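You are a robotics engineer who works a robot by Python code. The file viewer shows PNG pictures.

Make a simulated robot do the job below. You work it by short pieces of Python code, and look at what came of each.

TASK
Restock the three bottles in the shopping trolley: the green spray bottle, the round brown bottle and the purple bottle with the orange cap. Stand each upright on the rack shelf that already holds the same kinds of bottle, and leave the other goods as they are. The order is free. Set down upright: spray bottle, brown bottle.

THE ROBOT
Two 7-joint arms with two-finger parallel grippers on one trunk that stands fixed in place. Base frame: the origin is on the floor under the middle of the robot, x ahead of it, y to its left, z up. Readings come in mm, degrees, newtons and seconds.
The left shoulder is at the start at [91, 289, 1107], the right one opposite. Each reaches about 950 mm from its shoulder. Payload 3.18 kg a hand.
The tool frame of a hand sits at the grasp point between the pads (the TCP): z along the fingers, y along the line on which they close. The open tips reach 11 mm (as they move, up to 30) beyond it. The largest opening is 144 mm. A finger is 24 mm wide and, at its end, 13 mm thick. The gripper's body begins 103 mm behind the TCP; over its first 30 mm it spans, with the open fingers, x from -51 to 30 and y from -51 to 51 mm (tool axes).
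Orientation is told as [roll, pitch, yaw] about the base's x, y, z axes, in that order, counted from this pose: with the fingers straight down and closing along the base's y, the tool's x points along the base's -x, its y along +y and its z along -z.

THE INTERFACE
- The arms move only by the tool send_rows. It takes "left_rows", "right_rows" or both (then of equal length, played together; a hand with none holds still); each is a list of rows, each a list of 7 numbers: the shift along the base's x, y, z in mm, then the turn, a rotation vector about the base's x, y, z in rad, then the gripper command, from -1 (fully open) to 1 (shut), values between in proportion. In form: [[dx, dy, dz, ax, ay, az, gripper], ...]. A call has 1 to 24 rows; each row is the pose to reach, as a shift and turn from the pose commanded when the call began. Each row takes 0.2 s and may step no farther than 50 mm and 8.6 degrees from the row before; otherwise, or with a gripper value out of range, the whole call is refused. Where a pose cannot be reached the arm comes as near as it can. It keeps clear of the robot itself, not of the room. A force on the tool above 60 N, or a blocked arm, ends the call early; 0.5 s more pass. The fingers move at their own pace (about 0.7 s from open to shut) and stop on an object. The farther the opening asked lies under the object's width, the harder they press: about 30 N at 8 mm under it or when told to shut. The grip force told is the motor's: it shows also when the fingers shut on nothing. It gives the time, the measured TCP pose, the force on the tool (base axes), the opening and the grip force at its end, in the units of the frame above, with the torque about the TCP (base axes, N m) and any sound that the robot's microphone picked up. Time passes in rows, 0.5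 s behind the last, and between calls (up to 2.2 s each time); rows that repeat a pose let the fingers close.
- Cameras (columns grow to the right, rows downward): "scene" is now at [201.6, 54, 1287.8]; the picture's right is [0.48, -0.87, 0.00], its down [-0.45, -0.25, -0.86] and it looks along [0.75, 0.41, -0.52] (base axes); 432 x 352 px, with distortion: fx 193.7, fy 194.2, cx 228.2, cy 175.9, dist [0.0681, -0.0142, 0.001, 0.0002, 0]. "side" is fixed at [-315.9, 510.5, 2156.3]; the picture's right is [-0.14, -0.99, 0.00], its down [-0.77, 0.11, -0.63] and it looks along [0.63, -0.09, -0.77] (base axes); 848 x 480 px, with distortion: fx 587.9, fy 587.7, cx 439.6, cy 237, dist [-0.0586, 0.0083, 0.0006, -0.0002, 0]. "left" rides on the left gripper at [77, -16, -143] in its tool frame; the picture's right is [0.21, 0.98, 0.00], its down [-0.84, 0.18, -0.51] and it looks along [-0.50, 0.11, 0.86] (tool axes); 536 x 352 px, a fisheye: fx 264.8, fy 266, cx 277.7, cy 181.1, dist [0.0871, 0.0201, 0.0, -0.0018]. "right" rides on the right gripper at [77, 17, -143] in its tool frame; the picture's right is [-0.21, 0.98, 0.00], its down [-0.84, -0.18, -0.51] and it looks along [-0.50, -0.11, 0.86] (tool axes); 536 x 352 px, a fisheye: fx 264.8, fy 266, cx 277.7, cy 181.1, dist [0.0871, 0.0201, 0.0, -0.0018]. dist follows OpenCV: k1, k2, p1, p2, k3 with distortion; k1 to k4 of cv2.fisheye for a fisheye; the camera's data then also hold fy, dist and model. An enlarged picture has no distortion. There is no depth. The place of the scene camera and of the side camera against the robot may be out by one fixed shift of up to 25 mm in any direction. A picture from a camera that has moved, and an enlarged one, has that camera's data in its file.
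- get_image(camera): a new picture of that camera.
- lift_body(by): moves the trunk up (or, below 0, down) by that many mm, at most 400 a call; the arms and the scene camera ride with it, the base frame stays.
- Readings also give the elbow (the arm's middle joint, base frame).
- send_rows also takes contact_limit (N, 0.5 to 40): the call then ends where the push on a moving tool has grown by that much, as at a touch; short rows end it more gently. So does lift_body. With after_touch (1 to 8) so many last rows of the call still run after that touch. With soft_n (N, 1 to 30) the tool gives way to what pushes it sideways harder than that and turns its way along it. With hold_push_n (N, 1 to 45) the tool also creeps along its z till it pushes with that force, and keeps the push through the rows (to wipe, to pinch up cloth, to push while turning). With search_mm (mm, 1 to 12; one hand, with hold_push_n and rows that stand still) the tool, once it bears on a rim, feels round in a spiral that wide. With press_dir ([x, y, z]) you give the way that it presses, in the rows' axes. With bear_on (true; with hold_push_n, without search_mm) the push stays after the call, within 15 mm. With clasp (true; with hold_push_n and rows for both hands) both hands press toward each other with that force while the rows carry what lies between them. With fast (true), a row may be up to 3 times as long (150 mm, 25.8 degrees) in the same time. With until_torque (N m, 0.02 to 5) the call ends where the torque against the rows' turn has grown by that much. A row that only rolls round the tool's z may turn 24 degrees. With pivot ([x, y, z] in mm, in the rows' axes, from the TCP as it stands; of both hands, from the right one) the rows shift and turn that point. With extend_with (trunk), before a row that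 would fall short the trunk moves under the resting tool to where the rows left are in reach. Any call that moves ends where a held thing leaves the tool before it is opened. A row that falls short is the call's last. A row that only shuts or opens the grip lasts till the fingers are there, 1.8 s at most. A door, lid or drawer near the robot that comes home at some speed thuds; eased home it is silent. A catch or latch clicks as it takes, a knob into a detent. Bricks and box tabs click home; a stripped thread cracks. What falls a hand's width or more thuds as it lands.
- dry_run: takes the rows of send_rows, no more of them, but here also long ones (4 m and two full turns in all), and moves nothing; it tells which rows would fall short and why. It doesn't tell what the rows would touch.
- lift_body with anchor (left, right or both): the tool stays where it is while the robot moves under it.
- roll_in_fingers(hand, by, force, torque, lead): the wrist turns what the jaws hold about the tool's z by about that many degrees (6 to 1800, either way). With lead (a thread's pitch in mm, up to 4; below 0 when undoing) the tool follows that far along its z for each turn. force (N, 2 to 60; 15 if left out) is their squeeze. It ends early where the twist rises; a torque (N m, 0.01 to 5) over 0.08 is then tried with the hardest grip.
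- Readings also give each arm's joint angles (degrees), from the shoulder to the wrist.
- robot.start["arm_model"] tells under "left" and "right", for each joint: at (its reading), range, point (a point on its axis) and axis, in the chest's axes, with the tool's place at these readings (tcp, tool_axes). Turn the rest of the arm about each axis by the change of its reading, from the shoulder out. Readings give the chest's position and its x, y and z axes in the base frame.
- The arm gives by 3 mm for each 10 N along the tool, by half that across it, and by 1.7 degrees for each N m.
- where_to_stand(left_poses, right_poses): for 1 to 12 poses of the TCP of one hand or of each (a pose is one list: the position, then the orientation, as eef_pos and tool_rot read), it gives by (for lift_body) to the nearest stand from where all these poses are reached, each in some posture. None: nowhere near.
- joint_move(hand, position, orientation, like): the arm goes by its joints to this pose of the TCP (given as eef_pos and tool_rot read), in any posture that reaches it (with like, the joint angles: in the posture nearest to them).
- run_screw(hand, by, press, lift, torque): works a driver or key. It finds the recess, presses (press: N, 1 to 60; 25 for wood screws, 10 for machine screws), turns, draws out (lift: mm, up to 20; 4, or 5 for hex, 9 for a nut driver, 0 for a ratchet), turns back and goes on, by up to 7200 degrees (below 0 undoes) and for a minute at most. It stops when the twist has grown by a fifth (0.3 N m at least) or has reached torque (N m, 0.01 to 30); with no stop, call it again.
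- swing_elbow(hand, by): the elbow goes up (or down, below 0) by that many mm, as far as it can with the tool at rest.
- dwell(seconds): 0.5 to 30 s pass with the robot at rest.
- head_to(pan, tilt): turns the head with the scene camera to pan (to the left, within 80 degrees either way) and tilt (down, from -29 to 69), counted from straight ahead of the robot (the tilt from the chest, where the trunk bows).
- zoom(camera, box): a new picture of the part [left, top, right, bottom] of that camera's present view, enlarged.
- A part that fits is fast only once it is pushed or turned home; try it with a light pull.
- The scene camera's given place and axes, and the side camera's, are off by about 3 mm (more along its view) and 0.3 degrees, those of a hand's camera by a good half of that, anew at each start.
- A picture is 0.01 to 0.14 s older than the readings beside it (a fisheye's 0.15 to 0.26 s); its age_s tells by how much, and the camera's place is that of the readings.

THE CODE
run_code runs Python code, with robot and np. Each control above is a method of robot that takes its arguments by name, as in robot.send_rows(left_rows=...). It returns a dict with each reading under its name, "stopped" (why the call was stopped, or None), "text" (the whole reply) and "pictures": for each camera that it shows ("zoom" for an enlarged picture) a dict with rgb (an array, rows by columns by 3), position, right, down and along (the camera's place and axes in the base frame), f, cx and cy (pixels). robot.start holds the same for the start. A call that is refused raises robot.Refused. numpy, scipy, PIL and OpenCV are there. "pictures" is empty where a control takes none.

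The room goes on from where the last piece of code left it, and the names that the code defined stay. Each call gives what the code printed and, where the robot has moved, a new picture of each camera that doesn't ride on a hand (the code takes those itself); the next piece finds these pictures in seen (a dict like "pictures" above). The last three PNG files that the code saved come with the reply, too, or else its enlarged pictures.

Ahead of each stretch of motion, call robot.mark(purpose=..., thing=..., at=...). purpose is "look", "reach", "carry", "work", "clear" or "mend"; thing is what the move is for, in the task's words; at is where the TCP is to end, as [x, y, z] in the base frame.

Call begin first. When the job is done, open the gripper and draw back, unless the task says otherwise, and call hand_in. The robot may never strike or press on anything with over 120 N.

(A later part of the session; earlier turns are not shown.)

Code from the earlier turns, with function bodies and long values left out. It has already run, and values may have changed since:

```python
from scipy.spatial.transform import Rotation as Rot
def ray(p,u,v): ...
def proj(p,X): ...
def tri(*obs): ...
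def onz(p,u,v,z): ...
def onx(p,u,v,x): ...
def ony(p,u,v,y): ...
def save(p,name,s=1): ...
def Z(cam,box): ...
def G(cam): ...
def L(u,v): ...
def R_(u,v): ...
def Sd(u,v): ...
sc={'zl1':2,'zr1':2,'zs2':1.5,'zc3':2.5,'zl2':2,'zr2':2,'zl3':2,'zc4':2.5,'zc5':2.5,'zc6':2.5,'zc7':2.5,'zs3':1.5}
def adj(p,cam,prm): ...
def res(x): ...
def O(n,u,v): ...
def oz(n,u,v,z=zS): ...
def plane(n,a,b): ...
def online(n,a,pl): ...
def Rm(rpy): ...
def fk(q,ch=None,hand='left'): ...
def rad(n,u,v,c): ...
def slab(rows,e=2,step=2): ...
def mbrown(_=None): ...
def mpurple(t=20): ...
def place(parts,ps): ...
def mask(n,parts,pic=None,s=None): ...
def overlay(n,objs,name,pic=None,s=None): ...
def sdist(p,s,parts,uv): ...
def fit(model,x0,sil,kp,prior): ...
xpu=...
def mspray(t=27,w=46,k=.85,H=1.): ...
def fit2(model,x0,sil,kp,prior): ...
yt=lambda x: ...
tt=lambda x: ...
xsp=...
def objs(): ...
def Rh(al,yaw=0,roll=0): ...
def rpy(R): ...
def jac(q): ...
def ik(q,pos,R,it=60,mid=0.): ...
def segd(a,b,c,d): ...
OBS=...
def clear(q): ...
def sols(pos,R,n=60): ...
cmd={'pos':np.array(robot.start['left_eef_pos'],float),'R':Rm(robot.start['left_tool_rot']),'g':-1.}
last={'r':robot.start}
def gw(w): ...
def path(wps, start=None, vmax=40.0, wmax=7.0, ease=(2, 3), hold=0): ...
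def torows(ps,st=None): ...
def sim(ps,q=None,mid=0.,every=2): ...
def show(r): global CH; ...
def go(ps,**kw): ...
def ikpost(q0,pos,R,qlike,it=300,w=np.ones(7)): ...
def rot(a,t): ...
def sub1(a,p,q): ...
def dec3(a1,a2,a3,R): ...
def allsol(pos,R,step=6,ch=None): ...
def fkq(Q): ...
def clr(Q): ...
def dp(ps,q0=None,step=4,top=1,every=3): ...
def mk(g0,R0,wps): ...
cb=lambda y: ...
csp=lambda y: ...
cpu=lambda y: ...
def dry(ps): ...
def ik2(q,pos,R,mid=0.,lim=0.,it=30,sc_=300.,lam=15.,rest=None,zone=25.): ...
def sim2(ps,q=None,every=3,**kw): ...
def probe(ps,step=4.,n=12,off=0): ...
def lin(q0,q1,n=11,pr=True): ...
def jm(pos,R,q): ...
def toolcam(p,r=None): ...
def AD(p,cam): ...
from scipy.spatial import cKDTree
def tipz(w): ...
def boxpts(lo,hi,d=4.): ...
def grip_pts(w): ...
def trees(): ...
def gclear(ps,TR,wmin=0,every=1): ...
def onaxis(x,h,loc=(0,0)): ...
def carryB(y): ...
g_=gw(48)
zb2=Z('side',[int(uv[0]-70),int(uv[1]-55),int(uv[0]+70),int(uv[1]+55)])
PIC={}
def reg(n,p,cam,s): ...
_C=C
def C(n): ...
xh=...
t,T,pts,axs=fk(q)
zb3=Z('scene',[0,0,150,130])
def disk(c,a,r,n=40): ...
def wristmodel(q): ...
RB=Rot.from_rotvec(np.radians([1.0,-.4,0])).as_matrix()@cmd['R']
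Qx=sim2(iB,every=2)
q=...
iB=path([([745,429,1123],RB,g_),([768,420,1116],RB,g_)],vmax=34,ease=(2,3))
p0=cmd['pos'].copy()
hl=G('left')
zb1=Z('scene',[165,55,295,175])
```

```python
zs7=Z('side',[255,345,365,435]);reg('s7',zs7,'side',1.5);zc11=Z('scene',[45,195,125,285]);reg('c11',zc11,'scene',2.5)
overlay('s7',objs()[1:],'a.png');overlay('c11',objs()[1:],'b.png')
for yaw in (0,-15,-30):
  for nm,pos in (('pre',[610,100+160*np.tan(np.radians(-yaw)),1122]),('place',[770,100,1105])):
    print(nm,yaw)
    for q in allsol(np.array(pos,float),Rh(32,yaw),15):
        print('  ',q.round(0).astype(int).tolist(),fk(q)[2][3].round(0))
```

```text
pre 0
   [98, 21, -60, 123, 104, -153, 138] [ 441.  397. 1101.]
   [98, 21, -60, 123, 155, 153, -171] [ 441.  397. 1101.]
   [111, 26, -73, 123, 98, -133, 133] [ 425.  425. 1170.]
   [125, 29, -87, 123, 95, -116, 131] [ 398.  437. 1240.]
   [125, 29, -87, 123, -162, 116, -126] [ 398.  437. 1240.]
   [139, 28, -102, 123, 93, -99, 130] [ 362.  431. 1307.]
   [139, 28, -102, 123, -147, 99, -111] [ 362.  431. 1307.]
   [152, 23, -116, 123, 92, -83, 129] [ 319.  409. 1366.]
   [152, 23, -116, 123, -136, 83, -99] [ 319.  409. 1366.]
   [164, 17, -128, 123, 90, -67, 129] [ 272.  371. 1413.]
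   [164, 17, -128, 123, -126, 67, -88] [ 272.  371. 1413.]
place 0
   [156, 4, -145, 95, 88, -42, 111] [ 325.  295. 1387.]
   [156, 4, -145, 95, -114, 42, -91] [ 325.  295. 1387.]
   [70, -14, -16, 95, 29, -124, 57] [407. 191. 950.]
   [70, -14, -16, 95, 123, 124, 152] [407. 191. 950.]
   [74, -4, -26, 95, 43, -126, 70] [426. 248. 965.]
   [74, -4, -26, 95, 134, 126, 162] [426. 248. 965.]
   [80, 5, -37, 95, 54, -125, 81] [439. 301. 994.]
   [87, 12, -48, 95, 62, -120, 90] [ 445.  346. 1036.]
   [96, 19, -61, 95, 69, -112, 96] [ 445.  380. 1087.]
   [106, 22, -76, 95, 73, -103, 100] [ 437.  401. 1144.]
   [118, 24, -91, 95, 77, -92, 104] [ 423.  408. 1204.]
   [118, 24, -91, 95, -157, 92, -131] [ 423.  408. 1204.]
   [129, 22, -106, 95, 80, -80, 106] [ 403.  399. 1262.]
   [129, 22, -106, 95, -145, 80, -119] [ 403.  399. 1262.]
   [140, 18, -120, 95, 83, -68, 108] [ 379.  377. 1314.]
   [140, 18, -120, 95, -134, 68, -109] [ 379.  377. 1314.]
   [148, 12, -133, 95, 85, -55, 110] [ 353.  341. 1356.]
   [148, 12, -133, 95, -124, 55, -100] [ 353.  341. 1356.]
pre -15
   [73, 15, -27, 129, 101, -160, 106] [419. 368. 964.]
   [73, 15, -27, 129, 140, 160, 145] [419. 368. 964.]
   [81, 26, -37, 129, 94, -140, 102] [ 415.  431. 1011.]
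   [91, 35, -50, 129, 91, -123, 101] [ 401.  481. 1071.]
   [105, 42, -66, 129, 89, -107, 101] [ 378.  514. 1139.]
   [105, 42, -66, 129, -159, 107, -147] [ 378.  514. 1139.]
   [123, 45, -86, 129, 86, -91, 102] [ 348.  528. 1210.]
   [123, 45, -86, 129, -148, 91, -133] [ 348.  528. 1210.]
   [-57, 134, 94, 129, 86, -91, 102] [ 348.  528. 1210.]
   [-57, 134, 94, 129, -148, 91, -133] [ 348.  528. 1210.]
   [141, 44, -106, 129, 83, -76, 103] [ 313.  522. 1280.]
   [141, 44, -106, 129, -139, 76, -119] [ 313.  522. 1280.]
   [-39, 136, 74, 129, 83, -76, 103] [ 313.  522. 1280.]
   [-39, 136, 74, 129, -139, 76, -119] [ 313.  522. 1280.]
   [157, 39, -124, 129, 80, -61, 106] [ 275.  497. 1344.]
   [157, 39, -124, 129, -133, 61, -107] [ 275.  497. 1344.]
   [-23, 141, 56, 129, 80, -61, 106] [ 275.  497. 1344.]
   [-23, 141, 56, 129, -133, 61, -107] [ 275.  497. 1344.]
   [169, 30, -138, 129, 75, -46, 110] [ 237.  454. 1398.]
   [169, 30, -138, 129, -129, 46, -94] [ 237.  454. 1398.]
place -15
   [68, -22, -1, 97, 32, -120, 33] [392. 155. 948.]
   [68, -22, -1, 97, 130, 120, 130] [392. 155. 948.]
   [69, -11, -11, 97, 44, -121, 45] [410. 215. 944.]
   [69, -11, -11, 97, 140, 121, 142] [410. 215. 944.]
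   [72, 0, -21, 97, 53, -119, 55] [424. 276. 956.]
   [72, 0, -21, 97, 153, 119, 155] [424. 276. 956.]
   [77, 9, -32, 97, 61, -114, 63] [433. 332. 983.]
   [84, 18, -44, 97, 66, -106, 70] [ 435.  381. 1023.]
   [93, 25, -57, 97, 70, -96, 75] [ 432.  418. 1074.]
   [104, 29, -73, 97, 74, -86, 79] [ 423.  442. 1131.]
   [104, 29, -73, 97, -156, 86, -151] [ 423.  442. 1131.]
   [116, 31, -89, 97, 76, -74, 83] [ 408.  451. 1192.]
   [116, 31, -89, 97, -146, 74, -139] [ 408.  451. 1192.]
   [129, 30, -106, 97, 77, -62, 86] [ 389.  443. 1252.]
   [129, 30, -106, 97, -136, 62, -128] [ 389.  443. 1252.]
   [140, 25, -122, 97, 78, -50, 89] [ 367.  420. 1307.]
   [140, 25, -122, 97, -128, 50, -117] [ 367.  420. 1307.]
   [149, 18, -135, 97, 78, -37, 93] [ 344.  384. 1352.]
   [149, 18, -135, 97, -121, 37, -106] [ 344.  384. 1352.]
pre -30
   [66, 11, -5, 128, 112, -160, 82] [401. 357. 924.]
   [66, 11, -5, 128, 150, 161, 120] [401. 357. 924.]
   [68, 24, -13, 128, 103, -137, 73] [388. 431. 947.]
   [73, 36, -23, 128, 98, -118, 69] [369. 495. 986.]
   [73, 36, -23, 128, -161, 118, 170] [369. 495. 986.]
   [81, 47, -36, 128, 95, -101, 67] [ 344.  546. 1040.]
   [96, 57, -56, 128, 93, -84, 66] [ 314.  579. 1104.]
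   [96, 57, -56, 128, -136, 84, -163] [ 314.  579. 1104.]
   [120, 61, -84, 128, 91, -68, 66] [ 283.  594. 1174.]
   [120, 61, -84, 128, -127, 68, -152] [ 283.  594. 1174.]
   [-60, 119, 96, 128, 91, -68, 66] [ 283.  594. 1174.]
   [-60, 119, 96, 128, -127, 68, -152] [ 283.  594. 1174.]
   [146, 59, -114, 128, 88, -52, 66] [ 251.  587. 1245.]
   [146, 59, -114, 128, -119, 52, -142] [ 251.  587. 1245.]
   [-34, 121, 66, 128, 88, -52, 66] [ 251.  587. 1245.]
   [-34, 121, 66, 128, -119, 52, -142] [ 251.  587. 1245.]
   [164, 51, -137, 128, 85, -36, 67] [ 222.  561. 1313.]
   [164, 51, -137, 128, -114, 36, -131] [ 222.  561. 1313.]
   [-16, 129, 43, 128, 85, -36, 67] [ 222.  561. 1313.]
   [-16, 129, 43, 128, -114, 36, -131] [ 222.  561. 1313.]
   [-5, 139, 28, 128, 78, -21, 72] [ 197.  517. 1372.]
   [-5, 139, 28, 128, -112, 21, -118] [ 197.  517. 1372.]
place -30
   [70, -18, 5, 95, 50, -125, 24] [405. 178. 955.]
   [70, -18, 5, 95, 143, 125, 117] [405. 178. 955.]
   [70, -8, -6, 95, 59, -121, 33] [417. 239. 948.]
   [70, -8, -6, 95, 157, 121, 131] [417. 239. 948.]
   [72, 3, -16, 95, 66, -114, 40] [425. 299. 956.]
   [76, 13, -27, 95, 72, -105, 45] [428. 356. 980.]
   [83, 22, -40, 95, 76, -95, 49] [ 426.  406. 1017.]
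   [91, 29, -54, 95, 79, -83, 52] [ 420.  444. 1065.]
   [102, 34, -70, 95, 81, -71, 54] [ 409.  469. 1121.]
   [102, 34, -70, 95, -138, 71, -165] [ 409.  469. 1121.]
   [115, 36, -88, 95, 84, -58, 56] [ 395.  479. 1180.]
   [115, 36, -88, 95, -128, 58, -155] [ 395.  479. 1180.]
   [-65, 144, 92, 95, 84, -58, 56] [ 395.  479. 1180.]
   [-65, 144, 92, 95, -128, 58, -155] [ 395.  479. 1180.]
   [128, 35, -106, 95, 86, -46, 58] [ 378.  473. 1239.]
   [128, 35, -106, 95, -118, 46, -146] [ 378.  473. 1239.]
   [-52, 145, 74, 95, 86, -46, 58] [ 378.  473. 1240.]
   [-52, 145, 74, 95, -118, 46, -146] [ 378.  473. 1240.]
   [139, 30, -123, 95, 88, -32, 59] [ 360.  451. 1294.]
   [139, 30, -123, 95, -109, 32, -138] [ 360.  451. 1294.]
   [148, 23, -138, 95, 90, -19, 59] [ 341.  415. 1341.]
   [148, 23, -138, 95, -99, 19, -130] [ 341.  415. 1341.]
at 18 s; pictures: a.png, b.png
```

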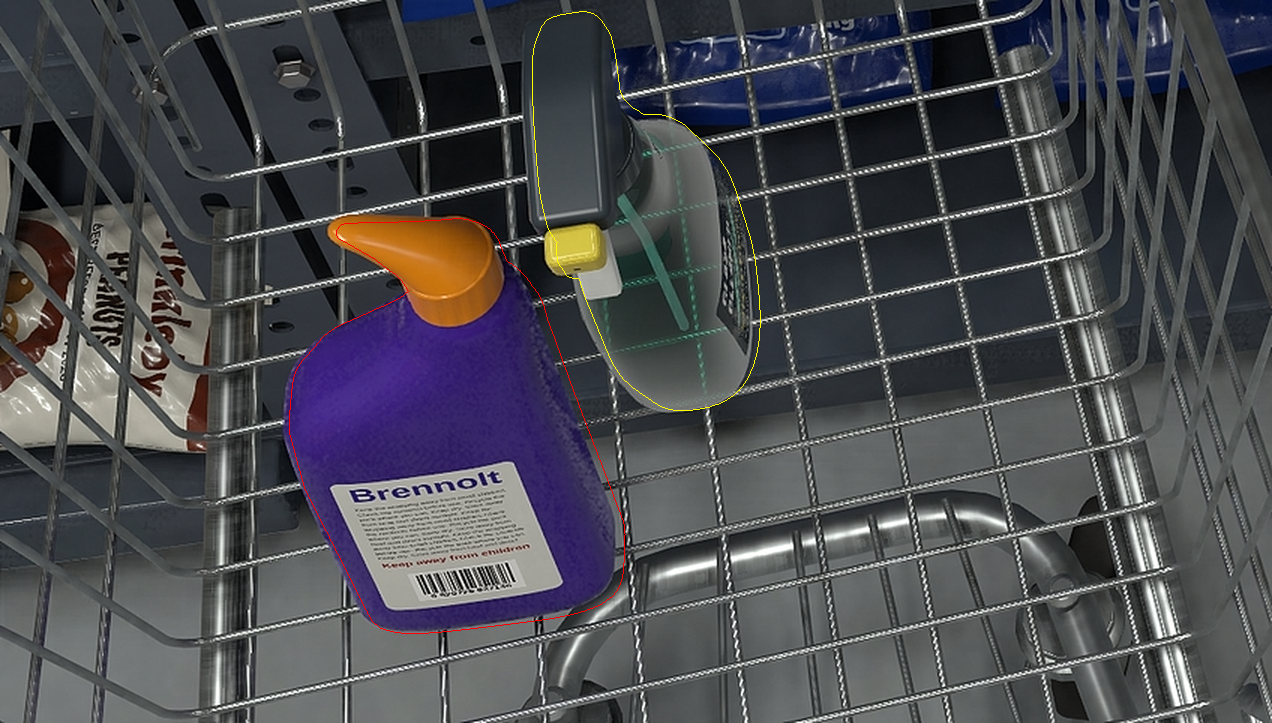

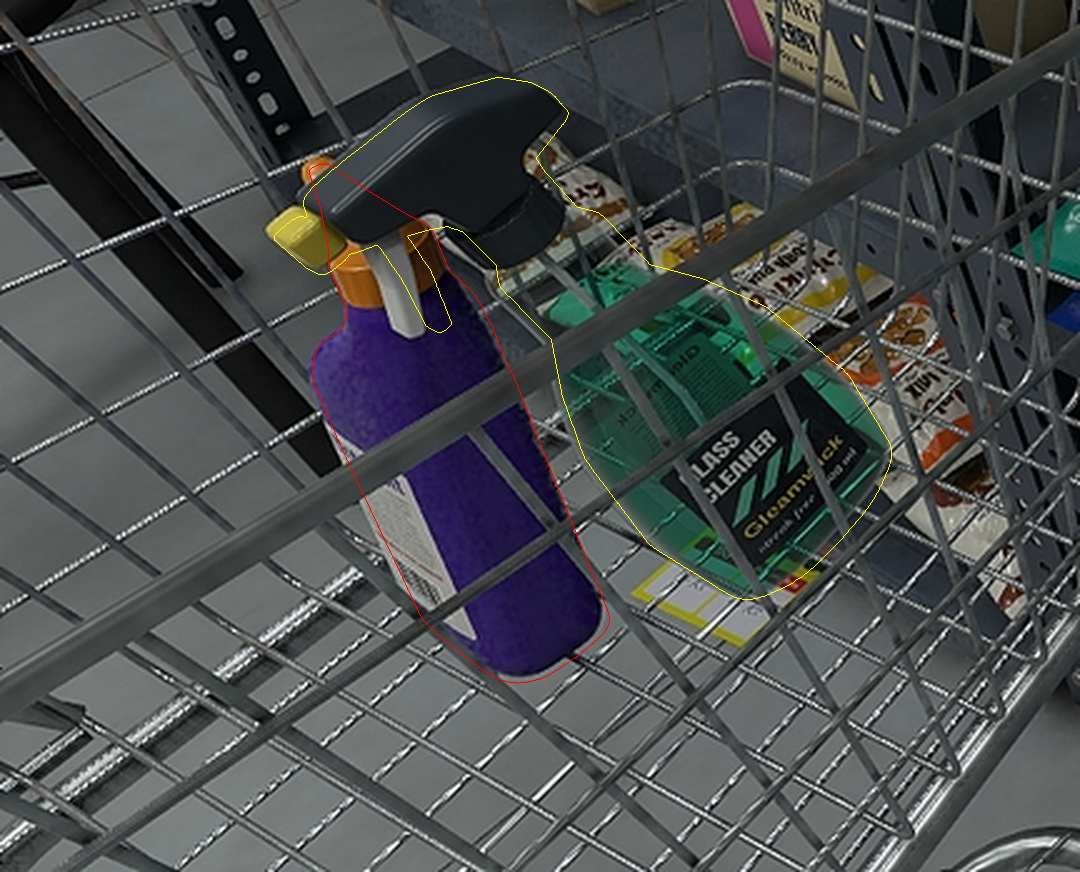

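```python
xpu[1]+=1.5;xsp[1]+=1.5
TR=trees();TR.pop('brown')
yawP=-1.
gP=onaxis(xpu,92)+[-8,0,0];RP=Rh(36,yawP);wP=gw(110);print(gP)
p_now=cmd['pos'].copy();back=-np.array([np.cos(np.radians(-25.5)),np.sin(np.radians(-25.5)),0])
rel=[(p_now,cmd['R'],gw(70)),(p_now,cmd['R'],gw(96)),(p_now,cmd['R'],gw(96))]
ret=path([(p_now+back*70+[0,0,3],cmd['R'],gw(96),.8),([560,560,1105],Rh(46,-22),gw(100)),([410,745,990],Rh(43,-12),gw(105)),([322,825,860],Rh(42,-3),wP),([305,831,735],Rh(38,yawP),wP)],dict(pos=p_now,R=cmd['R'],g=gw(96)),vmax=42)
print(len(ret));Qx=sim2(ret,every=2,lim=.15)
gclear(ret[-10:],TR)
fin=path([(gP,RP,wP)],dict(pos=ret[-1][0],R=ret[-1][1],g=wP),vmax=20);gclear(fin+[(gP,RP,gw(88))],TR)
Qx=sim2(fin,Qx[-1],every=5,lim=.15);print(clear(Qx[-1]))
lift=path([(gP+[-8,4,25],RP,1),([325,845,770],Rh(37,yawP),1),([380,810,960],Rh(34,-8),1),([450,720,1075],Rh(32,-15),1)],dict(pos=gP,R=RP,g=1))
gclear(lift[:8],{'spray':TR['spray']},wmin=88)
Ql=sim2(lift,Qx[-1],every=2,lim=.15)
dry(ret+fin+lift)
```

```text
[355.84923092 831.09877915 668.74255741]
23
0 [756, 423, 1110] [-20, 139, 20, 80, -40, 44, 142] 0.0 el [264, 520, 1332] 143
2 [705, 447, 1112] [-10, 133, 15, 89, -45, 45, 144] 0.0 el [213, 550, 1332] 189
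4 [642, 490, 1111] [5, 126, 4, 97, -51, 48, 143] 0.0 el [147, 583, 1317] 234
6 [579, 542, 1107] [24, 121, -12, 102, -56, 53, 139] 0.2 el [80, 605, 1291] 216
8 [523, 601, 1094] [42, 121, -31, 102, -56, 57, 131] 0.1 el [25, 610, 1269] 197
10 [477, 661, 1060] [54, 123, -48, 101, -53, 57, 122] 0.0 el [-14, 609, 1249] 182
12 [434, 717, 1016] [63, 124, -63, 98, -50, 55, 113] 0.0 el [-40, 608, 1228] 166
14 [389, 766, 968] [71, 125, -76, 94, -46, 53, 104] 0.0 el [-62, 606, 1205] 151
16 [345, 808, 911] [78, 125, -89, 90, -43, 51, 97] 0.0 el [-76, 606, 1179] 137
18 [317, 827, 837] [88, 124, -104, 86, -38, 46, 89] 0.0 el [-82, 610, 1140] 90
20 [306, 831, 766] [102, 122, -120, 81, -33, 43, 80] 0.0 el [-81, 612, 1089] 30
22 [305, 831, 735] [109, 122, -128, 77, -31, 43, 75] 0.0 el [-77, 611, 1064] 13
0 [412. 743. 992.] 105 {'purple': ('pad+', 169), 'spray': ('pad+', 119)}
1 [389. 766. 968.] 106 {'purple': ('pad+', 136), 'spray': ('pad-', 94)}
2 [366. 788. 941.] 108 {'purple': ('pad+', 107), 'spray': ('pad-', 67)}
3 [345. 808. 911.] 109 {'purple': ('pad+', 82), 'spray': ('pad-', 41)}
4 [327. 822. 877.] 110 {'purple': ('pad+', 69), 'spray': ('pad-', 15)}
5 [317. 827. 837.] 110 {'purple': ('pad-', 53), 'spray': ('pad-', 1)}
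6 [310. 830. 797.] 110 {'purple': ('pad-', 36), 'spray': ('pad-', 30)}
7 [306. 831. 766.] 110 {'purple': ('pad-', 31), 'spray': ('pad-', 37)}
8 [305. 831. 745.] 110 {'purple': ('pad-', 28), 'spray': ('pad-', 51)}
9 [305. 831. 735.] 110 {'purple': ('pad-', 28), 'spray': ('pad-', 59)}
0 [309. 831. 730.] 110 {'purple': ('pad-', 25), 'spray': ('pad-', 57)}
1 [316. 831. 720.] 110 {'purple': ('pad-', 18), 'spray': ('pad-', 49)}
2 [328. 831. 706.] 110 {'purple': ('pad-', 12), 'spray': ('pad-', 36)}
3 [339. 831. 691.] 110 {'purple': ('pad+', 10), 'spray': ('pad-', 24)}
4 [347. 831. 680.] 110 {'purple': ('pad+', 10), 'spray': ('pad-', 16)}
5 [353. 831. 672.] 110 {'purple': ('pad+', 10), 'spray': ('pad-', 11)}
6 [356. 831. 669.] 110 {'purple': ('pad+', 10), 'spray': ('pad-', 8)}
7 [356. 831. 669.] 88 {'purple': ('pad+', 0), 'spray': ('pad-', 8)}
0 [309, 831, 730] [110, 122, -129, 77, -31, 43, 74] 0.1 el [-74, 613, 1060] 9
5 [353, 831, 672] [132, 119, -147, 67, -32, 43, 71] 0.1 el [-33, 617, 1002] 16
6 [356, 831, 669] [135, 120, -147, 67, -38, 44, 74] 0.1 el [-34, 613, 990] 24
{'up': ('handle', 39), 'fore': ('bar', 21), 'hand': ('flapmid', 91)}
0 [352. 833. 681.] 88 {'spray': ('pad-', 11)}
1 [344. 837. 704.] 88 {'spray': ('pad-', 20)}
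2 [331. 843. 739.] 88 {'spray': ('pad-', 39)}
3 [325. 845. 776.] 88 {'spray': ('pad-', 30)}
4 [329. 843. 814.] 88 {'spray': ('link-', 22)}
5 [338. 838. 850.] 88 {'spray': ('pad-', 12)}
6 [350. 831. 886.] 88 {'spray': ('pad-', 13)}
7 [363. 822. 920.] 88 {'spray': ('pad-', 43)}
0 [352, 833, 681] [133, 120, -144, 68, -39, 44, 75] 0.0 el [-40, 613, 997] 19
2 [331, 843, 739] [118, 121, -129, 74, -41, 46, 80] 0.0 el [-65, 613, 1037] 10
4 [329, 843, 814] [105, 123, -114, 80, -44, 49, 87] 0.0 el [-81, 611, 1081] 44
6 [350, 831, 886] [97, 123, -101, 84, -47, 53, 93] 0.0 el [-83, 611, 1112] 79
8 [377, 812, 954] [92, 123, -90, 86, -49, 57, 97] 0.0 el [-76, 614, 1134] 108
10 [408, 780, 1015] [87, 122, -79, 89, -52, 60, 104] 0.0 el [-68, 615, 1153] 123
12 [437, 739, 1058] [84, 121, -70, 93, -54, 61, 110] 0.0 el [-59, 618, 1165] 132
14 [450, 720, 1075] [82, 120, -67, 95, -55, 61, 113] 0.1 el [-53, 620, 1169] 136
every row is in reach
at 18 s; pictures: scene, side
```

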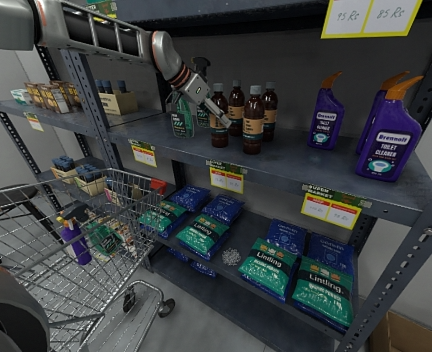

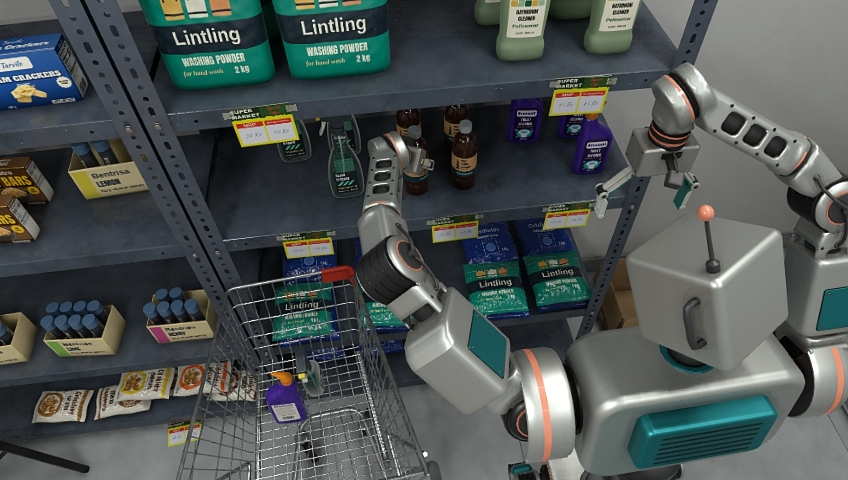

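```python
def near(pos,R,like,step=2):
    Q=allsol(np.array(pos,float),R,step);return Q[np.argmin(((Q-np.array(like))**2).sum(1))]
wd=path([(p_now+back*135+[0,0,6],cmd['R'],gw(110))],dict(pos=p_now,R=cmd['R'],g=gw(96)),vmax=36)
qw=sim2(wd,every=0,lim=.03)[-1];print(wd[-1][0],qw.round(0))
pA=np.array([296,845,890.]);RA=Rh(43,-2)
qA=near(pA,RA,[-10,125,-72,88,60,70,15]);print(qA.round(0));lin(qw,qA)
dn=path([([292,840,800],Rh(41,yawP),wP),([312,832,722],Rh(38,yawP),wP)],dict(pos=pA,R=RA,g=wP),vmax=32)
gclear(dn,TR)
fin=path([(gP,RP,wP)],dict(pos=dn[-1][0],R=dn[-1][1],g=wP),vmax=20)
Qx=sim2(dn+fin,qA,every=2,lim=.03);print([clear(q) for q in Qx[::3]])
lift=path([(gP+[-9,5,22],RP,1),([312,848,770],Rh(37,yawP),1),([318,848,880],Rh(36,-3),1),([400,790,1030],Rh(33,-12),1)],dict(pos=gP,R=RP,g=1))
gclear(lift[:10],{'spray':TR['spray']},wmin=88)
Ql=sim2(lift,Qx[-1],every=2,lim=.03)
```

```text
[ 644.35098661  476.81899807 1115.4       ] [  4. 129.   4.  98. -48.  46. 142.]
[-10. 126. -84.  84.  49.  83.  22.]
0.0 [ 644.  477. 1115.] z [ 0.63 -0.28 -0.72] x [-0.65  0.32 -0.69] W [ 486.  547. 1297.] el [ 151.  572. 1330.] 0
0.1 [ 616.  507. 1050.] z [ 0.52 -0.33 -0.79] x [-0.74  0.29 -0.61] W [ 484.  590. 1247.] el [ 156.  576. 1323.] 43
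0.2 [582. 533. 997.] z [ 0.44 -0.39 -0.81] x [-0.8   0.24 -0.55] W [ 472.  632. 1200.] el [ 160.  580. 1317.] 75
0.3 [548. 558. 955.] z [ 0.39 -0.45 -0.8 ] x [-0.83  0.19 -0.52] W [ 449.  672. 1156.] el [ 162.  584. 1311.] 97
0.4 [515. 584. 923.] z [ 0.39 -0.5  -0.77] x [-0.85  0.13 -0.51] W [ 417.  710. 1117.] el [ 164.  588. 1305.] 110
0.5 [483. 614. 900.] z [ 0.43 -0.52 -0.74] x [-0.85  0.05 -0.53] W [ 376.  745. 1085.] el [ 165.  591. 1300.] 114
0.6 [452. 649. 883.] z [ 0.49 -0.5  -0.71] x [-0.83 -0.01 -0.56] W [ 329.  775. 1062.] el [ 166.  594. 1295.] 110
0.7 [419. 691. 872.] z [ 0.57 -0.44 -0.7 ] x [-0.79 -0.06 -0.6 ] W [ 277.  802. 1047.] el [ 166.  596. 1290.] 97
0.8 [383. 739. 869.] z [ 0.64 -0.34 -0.69] x [-0.75 -0.08 -0.66] W [ 222.  824. 1042.] el [ 165.  599. 1287.] 76
0.9 [342. 791. 874.] z [ 0.7  -0.2  -0.69] x [-0.71 -0.05 -0.7 ] W [ 167.  840. 1047.] el [ 165.  600. 1284.] 44
1.0 [296. 845. 890.] z [ 0.73 -0.03 -0.68] x [-0.68  0.02 -0.73] W [ 112.  851. 1061.] el [ 164.  602. 1282.] 0
0 [295. 845. 880.] 110 {'purple': ('pad-', 90), 'spray': ('pad-', 41)}
1 [293. 844. 859.] 110 {'purple': ('pad-', 77), 'spray': ('pad-', 30)}
2 [292. 842. 828.] 110 {'purple': ('pad-', 57), 'spray': ('pad-', 29)}
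3 [292. 840. 797.] 110 {'purple': ('pad-', 46), 'spray': ('pad-', 45)}
4 [297. 837. 766.] 110 {'purple': ('pad-', 36), 'spray': ('pad-', 46)}
5 [304. 835. 744.] 110 {'purple': ('pad-', 27), 'spray': ('pad-', 54)}
6 [309. 833. 729.] 110 {'purple': ('pad-', 23), 'spray': ('pad-', 57)}
7 [312. 832. 722.] 110 {'purple': ('pad-', 21), 'spray': ('pad-', 53)}
0 [295, 845, 880] [-10, 125, -84, 84, 50, 82, 21] 0.1 el [162, 605, 1277] 168
2 [292, 842, 828] [-10, 119, -82, 83, 53, 78, 18] 0.0 el [151, 623, 1244] 126
4 [297, 837, 766] [-10, 111, -78, 79, 55, 74, 15] 0.0 el [134, 641, 1198] 94
6 [309, 833, 729] [-10, 105, -74, 76, 56, 70, 14] 0.0 el [124, 649, 1165] 97
8 [316, 832, 717] [-9, 103, -72, 75, 56, 69, 14] 0.1 el [120, 651, 1154] 100
10 [337, 831, 692] [-9, 99, -67, 71, 54, 64, 17] 0.0 el [112, 654, 1126] 105
12 [353, 831, 673] [-8, 95, -63, 67, 51, 60, 19] 0.0 el [105, 655, 1103] 100
13 [356, 831, 669] [-7, 94, -63, 66, 50, 59, 20] 0.1 el [104, 655, 1098] 99
[{'up': ('handle', 228), 'fore': ('bar', 130), 'hand': ('bar', 130)}, {'up': ('rimR', 208), 'fore': ('bar', 87), 'hand': ('bar', 87)}, {'up': ('rimR', 182), 'fore': ('flapmid', 88), 'hand': ('flapmid', 88)}, {'up': ('rimR', 170), 'fore': ('flapmid', 79), 'hand': ('flapmid', 79)}, {'up': ('rimR', 148), 'fore': ('flapmid', 88), 'hand': ('flapmid', 88)}]
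0 [351. 834. 680.] 88 {'spray': ('pad-', 12)}
1 [341. 839. 704.] 88 {'spray': ('pad-', 24)}
2 [322. 845. 737.] 88 {'spray': ('pad-', 48)}
3 [312. 848. 774.] 88 {'spray': ('pad-', 39)}
4 [313. 848. 813.] 88 {'spray': ('pad-', 33)}
5 [315. 848. 852.] 88 {'spray': ('pad-', 28)}
6 [319. 848. 890.] 88 {'spray': ('pad-', 38)}
7 [330. 842. 927.] 88 {'spray': ('pad-', 60)}
8 [346. 830. 960.] 88 {'spray': ('pad-', 86)}
9 [366. 815. 990.] 88 {'spray': ('pad-', 111)}
0 [351, 834, 680] [-8, 96, -64, 68, 51, 61, 19] 0.0 el [107, 655, 1109] 104
2 [322, 845, 737] [-11, 104, -72, 73, 55, 71, 16] 0.0 el [123, 650, 1159] 103
4 [313, 848, 813] [-10, 115, -78, 79, 55, 79, 16] 0.0 el [143, 634, 1218] 113
6 [319, 848, 890] [-9, 123, -82, 81, 50, 87, 18] 0.0 el [154, 613, 1265] 160
8 [346, 830, 960] [-8, 131, -82, 83, 46, 91, 21] 0.0 el [166, 586, 1307] 221
10 [382, 803, 1011] [-8, 137, -80, 85, 44, 93, 23] 0.0 el [178, 560, 1337] 240
12 [400, 790, 1030] [-8, 140, -78, 86, 43, 94, 24] 0.1 el [184, 549, 1347] 242
at 18 s; pictures: none, as the robot has not moved
```

```python
def linepts(a,b,d=8):
    a=np.array(a,float);b=np.array(b,float);return a+(b-a)*np.linspace(0,1,int(np.linalg.norm(b-a)/d)+2)[:,None]
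env=[linepts(*v) for v in OBS.values()]+[linepts([629,616,826],[640,700,830]),linepts([660,640,832],[635,950,828])]
env+=[boxpts([658,y0,z0],[660,y1,z1],8) for y0,y1,z0,z1 in [(655,783,902,1004),(267,392,900,1004),(-41,84,903,1004),(2,126,1304,1406),(678,803,1304,1406),(-130,925,962,1005),(-130,925,1362,1405),(920,1000,500,1700),(-180,-130,500,1700)]]
ENV=cKDTree(np.vstack(env))
gpts=lambda w:np.vstack([v[::7] for v in grip_pts(w).values()]+[boxpts([-45,-45,-295],[45,45,-205],20)])
RH=cKDTree(gpts(144)@Rm([0,0,0]).T+[341,40.6,1349])
def lincheck(q0,q1,w,trs,held=None,n=15):
    g=gpts(w);out={k:1e9 for k in trs};tilt=0;t0=fk(q0)[0];t1=fk(q1)[0];dev=0;zmin=1e9
    if held is not None: g=np.vstack([g,held[0]])
    for s in np.linspace(0,1,n):
        t,T,pts,_=fk(q0+(q1-q0)*s);X=g@T.T+t
        for k,tr in trs.items(): out[k]=min(out[k],tr.query(X)[0].min())
        if held is not None: tilt=max(tilt,np.degrees(np.arccos(np.clip((T@held[1])[2],-1,1))))
        u=np.clip((t-t0)@(t1-t0)/((t1-t0)@(t1-t0)),0,1);dev=max(dev,np.linalg.norm(t-t0-u*(t1-t0)));zmin=min(zmin,t[2])
    return {k:int(v) for k,v in out.items()},'tilt',int(tilt),'dev',int(dev),'sink',int(min(t0[2],t1[2])-zmin)
ALL={'env':ENV,**TR}
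wd=path([(p_now+back*160+[0,0,25],cmd['R'],gw(110))],dict(pos=p_now,R=cmd['R'],g=gw(96)),vmax=36)
qw=sim2(wd,every=0,lim=.02)[-1];print(wd[-1][0],qw.round(0))
for z in (930,970,1000):
  for q1 in (-10,10,25):
    pA=np.array([305,835,z]);qA=near(pA,Rh(44,-5),[q1,130,-80,88,45,75-q1,25]);print(z,qA.round(0).tolist(),lincheck(qw,qA,110,ALL))
# purple in the hand
hp=(np.vstack([np.vstack(p) for p in objs()[1]])[::9]-gP)@RP;hax=RP.T@(onaxis(xpu,1)-onaxis(xpu,0))
for pos,yl in (([400,790,1030],-12),([470,700,1100],-10),([540,620,1125],-15)):
  l2=path([(gP+[-9,5,22],RP,1),([312,848,770],Rh(37,yawP),1),([318,848,880],Rh(36,-3),1),(pos,Rh(32,yl),1)],dict(pos=gP,R=RP,g=1))
  ql=sim2(l2,Qx[-1],every=0,lim=.03)[-1];print('from',pos,ql.round(0))
  for pe,ye in (([600,230,1130],-25),([600,150,1130],-15),([600,330,1130],-30)):
    for q1 in (75,90,105):
        qe=near(pe,Rh(32,ye),[q1,40,-q1+40,128,90,-110,80],3);print('   ',pe,qe.round(0).tolist(),lincheck(ql,qe,88,{'env':ENV,'rh':RH},(hp,hax)))
```

```text
[ 621.7863545   487.58177549 1134.4       ] [ 10. 128.   1.  99. -49.  50. 141.]
930 [-10.0, 131.0, -85.0, 84.0, 44.0, 86.0, 23.0] ({'env': 39, 'purple': 65, 'spray': 12}, 'tilt', 0, 'dev', 120, 'sink', 29)
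930 [6.0, 130.0, -85.0, 84.0, 35.0, 74.0, 33.0] ({'env': 47, 'purple': 86, 'spray': 49}, 'tilt', 0, 'dev', 85, 'sink', 8)
930 [14.0, 130.0, -85.0, 84.0, 29.0, 69.0, 39.0] ({'env': 49, 'purple': 97, 'spray': 67}, 'tilt', 0, 'dev', 69, 'sink', 1)
970 [-8.0, 135.0, -87.0, 84.0, 41.0, 89.0, 26.0] ({'env': 42, 'purple': 92, 'spray': 31}, 'tilt', 0, 'dev', 125, 'sink', 47)
970 [5.0, 134.0, -85.0, 84.0, 34.0, 78.0, 35.0] ({'env': 48, 'purple': 113, 'spray': 65}, 'tilt', 0, 'dev', 95, 'sink', 25)
970 [14.0, 134.0, -84.0, 84.0, 27.0, 72.0, 42.0] ({'env': 52, 'purple': 127, 'spray': 89}, 'tilt', 0, 'dev', 74, 'sink', 9)
1000 [-7.0, 137.0, -88.0, 83.0, 39.0, 92.0, 27.0] ({'env': 44, 'purple': 108, 'spray': 46}, 'tilt', 0, 'dev', 130, 'sink', 64)
1000 [5.0, 137.0, -86.0, 83.0, 32.0, 81.0, 36.0] ({'env': 50, 'purple': 130, 'spray': 78}, 'tilt', 0, 'dev', 100, 'sink', 39)
1000 [12.0, 136.0, -85.0, 83.0, 26.0, 76.0, 42.0] ({'env': 54, 'purple': 145, 'spray': 98}, 'tilt', 0, 'dev', 83, 'sink', 24)
from [400, 790, 1030] [ -8. 139. -78.  86.  44.  94.  24.]
    [600, 230, 1130] [78.0, 48.0, -29.0, 130.0, 98.0, -109.0, 72.0] ({'env': 0, 'rh': 161}, 'tilt', 28, 'dev', 293, 'sink', 238)
    [600, 230, 1130] [85.0, 55.0, -39.0, 130.0, 97.0, -99.0, 71.0] ({'env': 0, 'rh': 161}, 'tilt', 27, 'dev', 275, 'sink', 221)
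    [600, 230, 1130] [95.0, 60.0, -52.0, 130.0, 95.0, -89.0, 70.0] ({'env': 0, 'rh': 161}, 'tilt', 28, 'dev', 258, 'sink', 205)
    [600, 150, 1130] [92.0, 36.0, -49.0, 130.0, 94.0, -125.0, 102.0] ({'env': 1, 'rh': 52}, 'tilt', 39, 'dev', 350, 'sink', 303)
    [600, 150, 1130] [97.0, 40.0, -55.0, 130.0, 93.0, -118.0, 102.0] ({'env': 0, 'rh': 52}, 'tilt', 39, 'dev', 339, 'sink', 292)
    [600, 150, 1130] [106.0, 44.0, -65.0, 130.0, 91.0, -108.0, 101.0] ({'env': 0, 'rh': 52}, 'tilt', 40, 'dev', 325, 'sink', 277)
    [600, 330, 1130] [61.0, 52.0, -4.0, 123.0, 110.0, -110.0, 50.0] ({'env': 0, 'rh': 261}, 'tilt', 21, 'dev', 266, 'sink', 198)
    [600, 330, 1130] [64.0, 62.0, -13.0, 123.0, 108.0, -95.0, 46.0] ({'env': 0, 'rh': 261}, 'tilt', 18, 'dev', 243, 'sink', 174)
    [600, 330, 1130] [91.0, 77.0, -50.0, 123.0, 107.0, -71.0, 39.0] ({'env': 0, 'rh': 261}, 'tilt', 18, 'dev', 199, 'sink', 135)
from [470, 700, 1100] [ 19. 147. -60. 101.  34.  55.  57.]
    [600, 230, 1130] [78.0, 48.0, -29.0, 130.0, 98.0, -109.0, 72.0] ({'env': 0, 'rh': 161}, 'tilt', 19, 'dev', 185, 'sink', 131)
    [600, 230, 1130] [85.0, 55.0, -39.0, 130.0, 97.0, -99.0, 71.0] ({'env': 0, 'rh': 161}, 'tilt', 19, 'dev', 173, 'sink', 121)
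    [600, 230, 1130] [95.0, 60.0, -52.0, 130.0, 95.0, -89.0, 70.0] ({'env': 0, 'rh': 161}, 'tilt', 21, 'dev', 163, 'sink', 114)
    [600, 150, 1130] [92.0, 36.0, -49.0, 130.0, 94.0, -125.0, 102.0] ({'env': 0, 'rh': 52}, 'tilt', 28, 'dev', 235, 'sink', 192)
    [600, 150, 1130] [97.0, 40.0, -55.0, 130.0, 93.0, -118.0, 102.0] ({'env': 0, 'rh': 52}, 'tilt', 29, 'dev', 228, 'sink', 184)
    [600, 150, 1130] [106.0, 44.0, -65.0, 130.0, 91.0, -108.0, 101.0] ({'env': 0, 'rh': 52}, 'tilt', 31, 'dev', 218, 'sink', 174)
    [600, 330, 1130] [61.0, 52.0, -4.0, 123.0, 110.0, -110.0, 50.0] ({'env': 0, 'rh': 261}, 'tilt', 12, 'dev', 159, 'sink', 85)
    [600, 330, 1130] [64.0, 62.0, -13.0, 123.0, 108.0, -95.0, 46.0] ({'env': 0, 'rh': 261}, 'tilt', 12, 'dev', 147, 'sink', 73)
    [600, 330, 1130] [91.0, 77.0, -50.0, 123.0, 107.0, -71.0, 39.0] ({'env': 0, 'rh': 261}, 'tilt', 16, 'dev', 123, 'sink', 61)
from [540, 620, 1125] [ 18. 147. -45. 104.  30.  45.  70.]
    [600, 230, 1130] [78.0, 48.0, -29.0, 130.0, 98.0, -109.0, 72.0] ({'env': 0, 'rh': 161}, 'tilt', 19, 'dev', 134, 'sink', 95)
    [600, 230, 1130] [85.0, 55.0, -39.0, 130.0, 97.0, -99.0, 71.0] ({'env': 0, 'rh': 161}, 'tilt', 20, 'dev', 125, 'sink', 86)
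    [600, 230, 1130] [95.0, 60.0, -52.0, 130.0, 95.0, -89.0, 70.0] ({'env': 0, 'rh': 161}, 'tilt', 22, 'dev', 116, 'sink', 80)
    [600, 150, 1130] [92.0, 36.0, -49.0, 130.0, 94.0, -125.0, 102.0] ({'env': 0, 'rh': 52}, 'tilt', 28, 'dev', 185, 'sink', 153)
    [600, 150, 1130] [97.0, 40.0, -55.0, 130.0, 93.0, -118.0, 102.0] ({'env': 0, 'rh': 52}, 'tilt', 29, 'dev', 178, 'sink', 145)
    [600, 150, 1130] [106.0, 44.0, -65.0, 130.0, 91.0, -108.0, 101.0] ({'env': 0, 'rh': 52}, 'tilt', 32, 'dev', 168, 'sink', 136)
    [600, 330, 1130] [61.0, 52.0, -4.0, 123.0, 110.0, -110.0, 50.0] ({'env': 1, 'rh': 261}, 'tilt', 14, 'dev', 112, 'sink', 50)
    [600, 330, 1130] [64.0, 62.0, -13.0, 123.0, 108.0, -95.0, 46.0] ({'env': 0, 'rh': 261}, 'tilt', 15, 'dev', 102, 'sink', 42)
    [600, 330, 1130] [91.0, 77.0, -50.0, 123.0, 107.0, -71.0, 39.0] ({'env': 2, 'rh': 261}, 'tilt', 18, 'dev', 81, 'sink', 38)
at 18 s; pictures: none, as the robot has not moved
```

```python
Rn=cmd['R']
wd=path([(p_now+back*60+[0,0,5],Rn,gw(100)),(p_now+back*160+[0,0,25],Rn,wP)],dict(pos=p_now,R=Rn,g=gw(98)),vmax=36)
xb_s=np.array([766.2,418.7,1005,0,0,0.])
gclear(wd,{'b':cKDTree(np.vstack([np.vstack(p) for p in place(mbrown(),xb_s)])),'env':ENV})
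robot.mark(purpose='clear',thing='round brown bottle',at=[float(x) for x in wd[-1][0].round()])
r=go([(p_now,Rn,gw(72)),(p_now,Rn,gw(92)),(p_now,Rn,gw(98))]+wd)
qw=np.array(r['left_joint angles'])
pA=np.array([300,840,930.]);RA=Rh(44,-4)
for q1 in (0,10,20):
    qA=near(pA,RA,[q1,130,-80,88,45,75-q1,25]);print(qA.round(0).tolist(),lincheck(qw,qA,110,ALL))
    dn=path([([292,840,805],Rh(41,yawP),wP),([312,832,722],Rh(38,yawP),wP),(gP,RP,wP)],dict(pos=pA,R=RA,g=wP),vmax=32)
    Qx=sim2(dn,qA,every=0,lim=.03);print(clr(Qx)[0].round(),Qx[-1].round())
```

```text
0 [ 757.  423. 1110.] 98 {'b': ('pad-', 16), 'env': ('body', 72)}
1 [ 740.  431. 1111.] 99 {'b': ('pad-', 17), 'env': ('body', 70)}
2 [ 713.  444. 1114.] 100 {'b': ('pad-', 27), 'env': ('body', 69)}
3 [ 687.  457. 1118.] 102 {'b': ('pad-', 48), 'env': ('body', 76)}
4 [ 661.  469. 1124.] 105 {'b': ('pad-', 73), 'env': ('body', 90)}
5 [ 641.  478. 1129.] 107 {'b': ('pad-', 94), 'env': ('body', 101)}
6 [ 628.  485. 1132.] 109 {'b': ('pad-', 107), 'env': ('pad+', 105)}
7 [ 622.  488. 1134.] 110 {'b': ('pad-', 114), 'env': ('pad+', 107)}
{'stopped': None, 'time': 21.5, 'left_eef_pos': [623.9, 488.8, 1134.2], 'left_tool_rot': [1.1, -43.7, -25.8], 'left_wrist_force': [-0.3, 0.0, -0.1], 'left_moment': [0.03, 0.0, 0.0], 'left_finger_gap': 109.8, 'left_gripper_force': 0.1, 'left_joint angles': [9.6, 128.4, 0.7, 97.7, -47.4, 50.3, 139.4], 'left_elbow': [129.7, 573.5, 1332.3], 'chest position': [71.6, 1.2, 1110.0]}
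["left joints allow a turn about the tool's z of: [320.0, -60.0]"] {'up': ('handle', 233), 'fore': ('lipU', 199), 'hand': ('lipU', 177)}
[-1.0, 130.0, -86.0, 84.0, 40.0, 79.0, 29.0] ({'env': 40, 'purple': 75, 'spray': 32}, 'tilt', 0, 'dev', 100, 'sink', 18)
[203. 185. 158. 133. 111.  94.  89.  92.  96.  99.  99.  98.] [  5.  93. -74.  66.  49.  58.  21.]
[5.0, 130.0, -85.0, 84.0, 36.0, 75.0, 33.0] ({'env': 45, 'purple': 83, 'spray': 47}, 'tilt', 0, 'dev', 87, 'sink', 10)
[201. 183. 156. 131. 108.  91.  86.  88.  93.  96.  98.  98.] [ 14.  93. -81.  66.  48.  58.  21.]
[11.0, 130.0, -85.0, 84.0, 32.0, 71.0, 37.0] ({'env': 47, 'purple': 92, 'spray': 62}, 'tilt', 0, 'dev', 75, 'sink', 3)
[199. 180. 154. 128. 105.  88.  83.  85.  89.  93.  96.  97.] [ 22.  93. -89.  66.  47.  57.  22.]
at 21 s; pictures: scene, side
```

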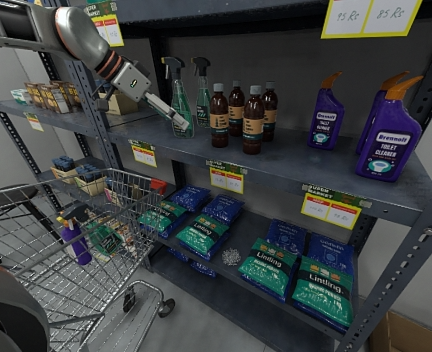

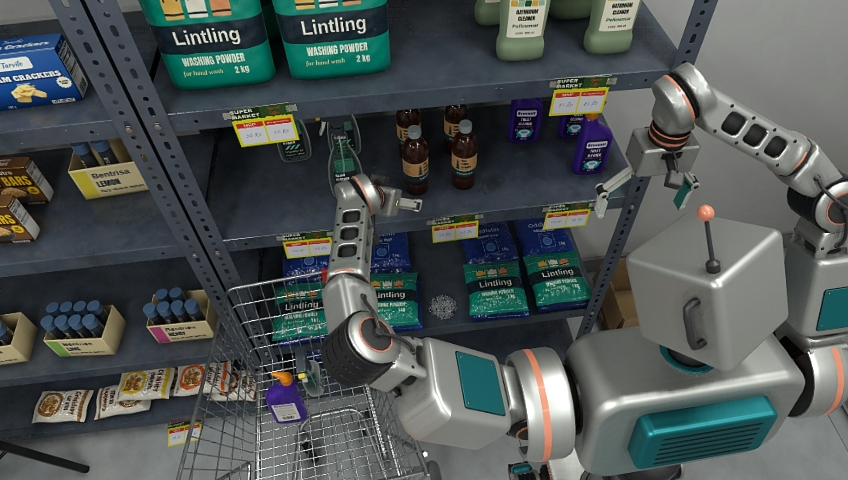

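```python
qA=near(pA,RA,[18,130,-80,88,45,57,25]);print(qA.round(),lincheck(qw,qA,110,ALL))
robot.mark(purpose='reach',thing='purple bottle with the orange cap',at=[float(x) for x in gP.round()])
r=jm(pA,RA,qA)
hl=G('left');overlay(None,objs()[1:],'a.png',hl,2)
dn=path([([292,840,805],Rh(41,yawP),wP),([312,832,722],Rh(38,yawP),wP)],vmax=34)
gclear(dn,TR,every=2);sim2(dn,every=2,lim=.03);print(robot.dry_run(left_rows=torows(dn))['text'])
```

```text
[ 11. 130. -85.  84.  32.  71.  37.] ({'env': 47, 'purple': 92, 'spray': 62}, 'tilt', 0, 'dev', 75, 'sink', 3)
{'stopped': None, 'time': 24.9, 'left_eef_pos': [299.9, 840.3, 929.9], 'left_tool_rot': [0.3, -46.0, -4.3], 'left_wrist_force': [0.0, -0.8, -0.2], 'left_moment': [0.01, -0.01, 0.02], 'left_finger_gap': 109.8, 'left_gripper_force': 0.2, 'left_joint angles': [12.9, 129.4, -85.6, 83.4, 30.7, 69.6, 37.9], 'left_elbow': [87.3, 591.5, 1310.8], 'chest position': [71.6, 1.2, 1109.8]}
[] {'up': ('handle', 222), 'fore': ('bar', 175), 'hand': ('rimL', 158)}
0 [298. 840. 919.] 110 {'purple': ('pad-', 119), 'spray': ('pad-', 67)}
2 [293. 840. 865.] 110 {'purple': ('pad-', 82), 'spray': ('pad-', 32)}
4 [292. 840. 800.] 110 {'purple': ('pad-', 46), 'spray': ('pad-', 42)}
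6 [304. 835. 745.] 110 {'purple': ('pad-', 27), 'spray': ('pad-', 53)}
8 [312. 832. 722.] 110 {'purple': ('pad-', 21), 'spray': ('pad-', 53)}
0 [298, 840, 919] [13, 129, -86, 84, 32, 68, 37] 0.1 el [86, 594, 1309] 196
2 [293, 840, 865] [16, 123, -88, 84, 36, 64, 33] 0.0 el [77, 612, 1277] 147
4 [292, 840, 800] [20, 115, -92, 82, 41, 61, 27] 0.0 el [71, 634, 1227] 95
6 [304, 835, 745] [23, 107, -94, 77, 45, 60, 23] 0.0 el [74, 647, 1179] 82
8 [312, 832, 722] [24, 103, -94, 75, 47, 60, 21] 0.1 el [78, 651, 1157] 83
every row is in reach
at 25 s; pictures: scene, side, a.png
```

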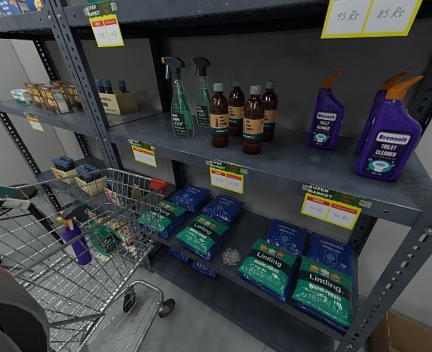

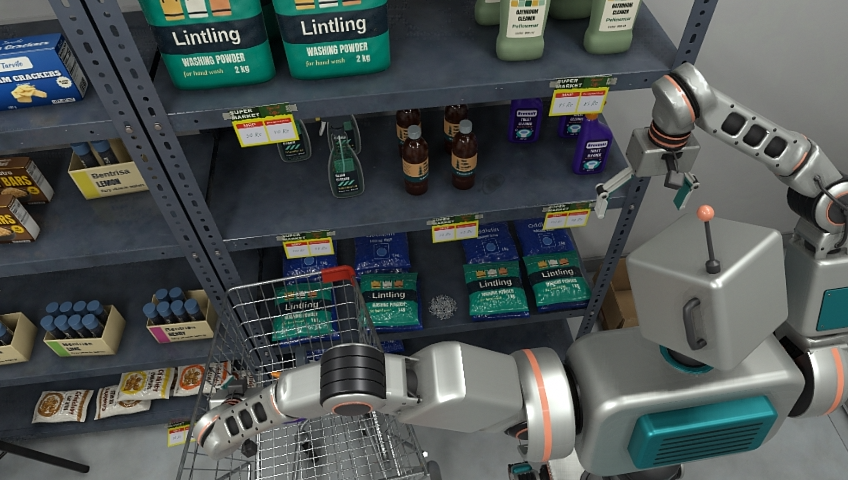

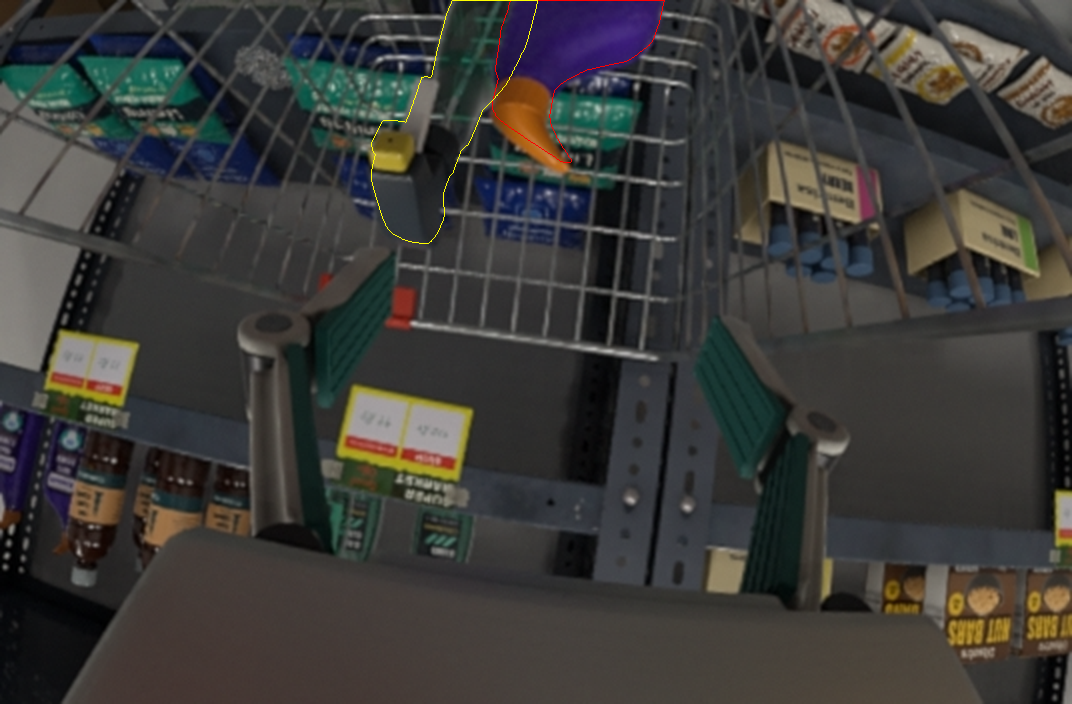

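```python
dn=path([([296,841,808],Rh(43,yawP),wP),([318,832,716],Rh(39,yawP),wP)],vmax=34)
gclear(dn,TR,every=2)
r=go(dn)
hl=G('left');overlay(None,objs()[1:],'a.png',hl,2)
zh=Z('left',[170,30,390,300]);reg('ph',zh,'left',2);overlay('ph',objs()[1:],'b.png')
zc11=Z('scene',[25,195,125,295]);reg('c12',zc11,'scene',2.5);save(zc11,'c.png',2.5)
```

```text
0 [299. 840. 919.] 110 {'purple': ('pad-', 118), 'spray': ('pad-', 67)}
2 [296. 841. 863.] 110 {'purple': ('pad-', 78), 'spray': ('pad-', 28)}
4 [297. 841. 796.] 110 {'purple': ('pad-', 41), 'spray': ('pad-', 43)}
6 [310. 835. 739.] 110 {'purple': ('pad-', 22), 'spray': ('pad-', 53)}
8 [318. 832. 716.] 110 {'purple': ('pad-', 16), 'spray': ('pad-', 47)}
{'stopped': None, 'time': 27.1, 'left_eef_pos': [317.7, 832.2, 717.0], 'left_tool_rot': [0.1, -50.9, -1.2], 'left_wrist_force': [0.2, -0.2, -0.2], 'left_moment': [-0.01, 0.01, -0.01], 'left_finger_gap': 109.8, 'left_gripper_force': 0.1, 'left_joint angles': [19.9, 102.6, -90.3, 74.5, 46.3, 58.6, 22.4], 'left_elbow': [82.6, 649.0, 1154.0], 'chest position': [71.6, -0.3, 1109.7]}
["left joints allow a turn about the tool's z of: [260.0, -150.0]"] {'up': ('rimR', 171), 'fore': ('flapmid', 88), 'hand': ('flapmid', 88)}
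at 27 s; pictures: scene, side, a.png, b.png, c.png
```

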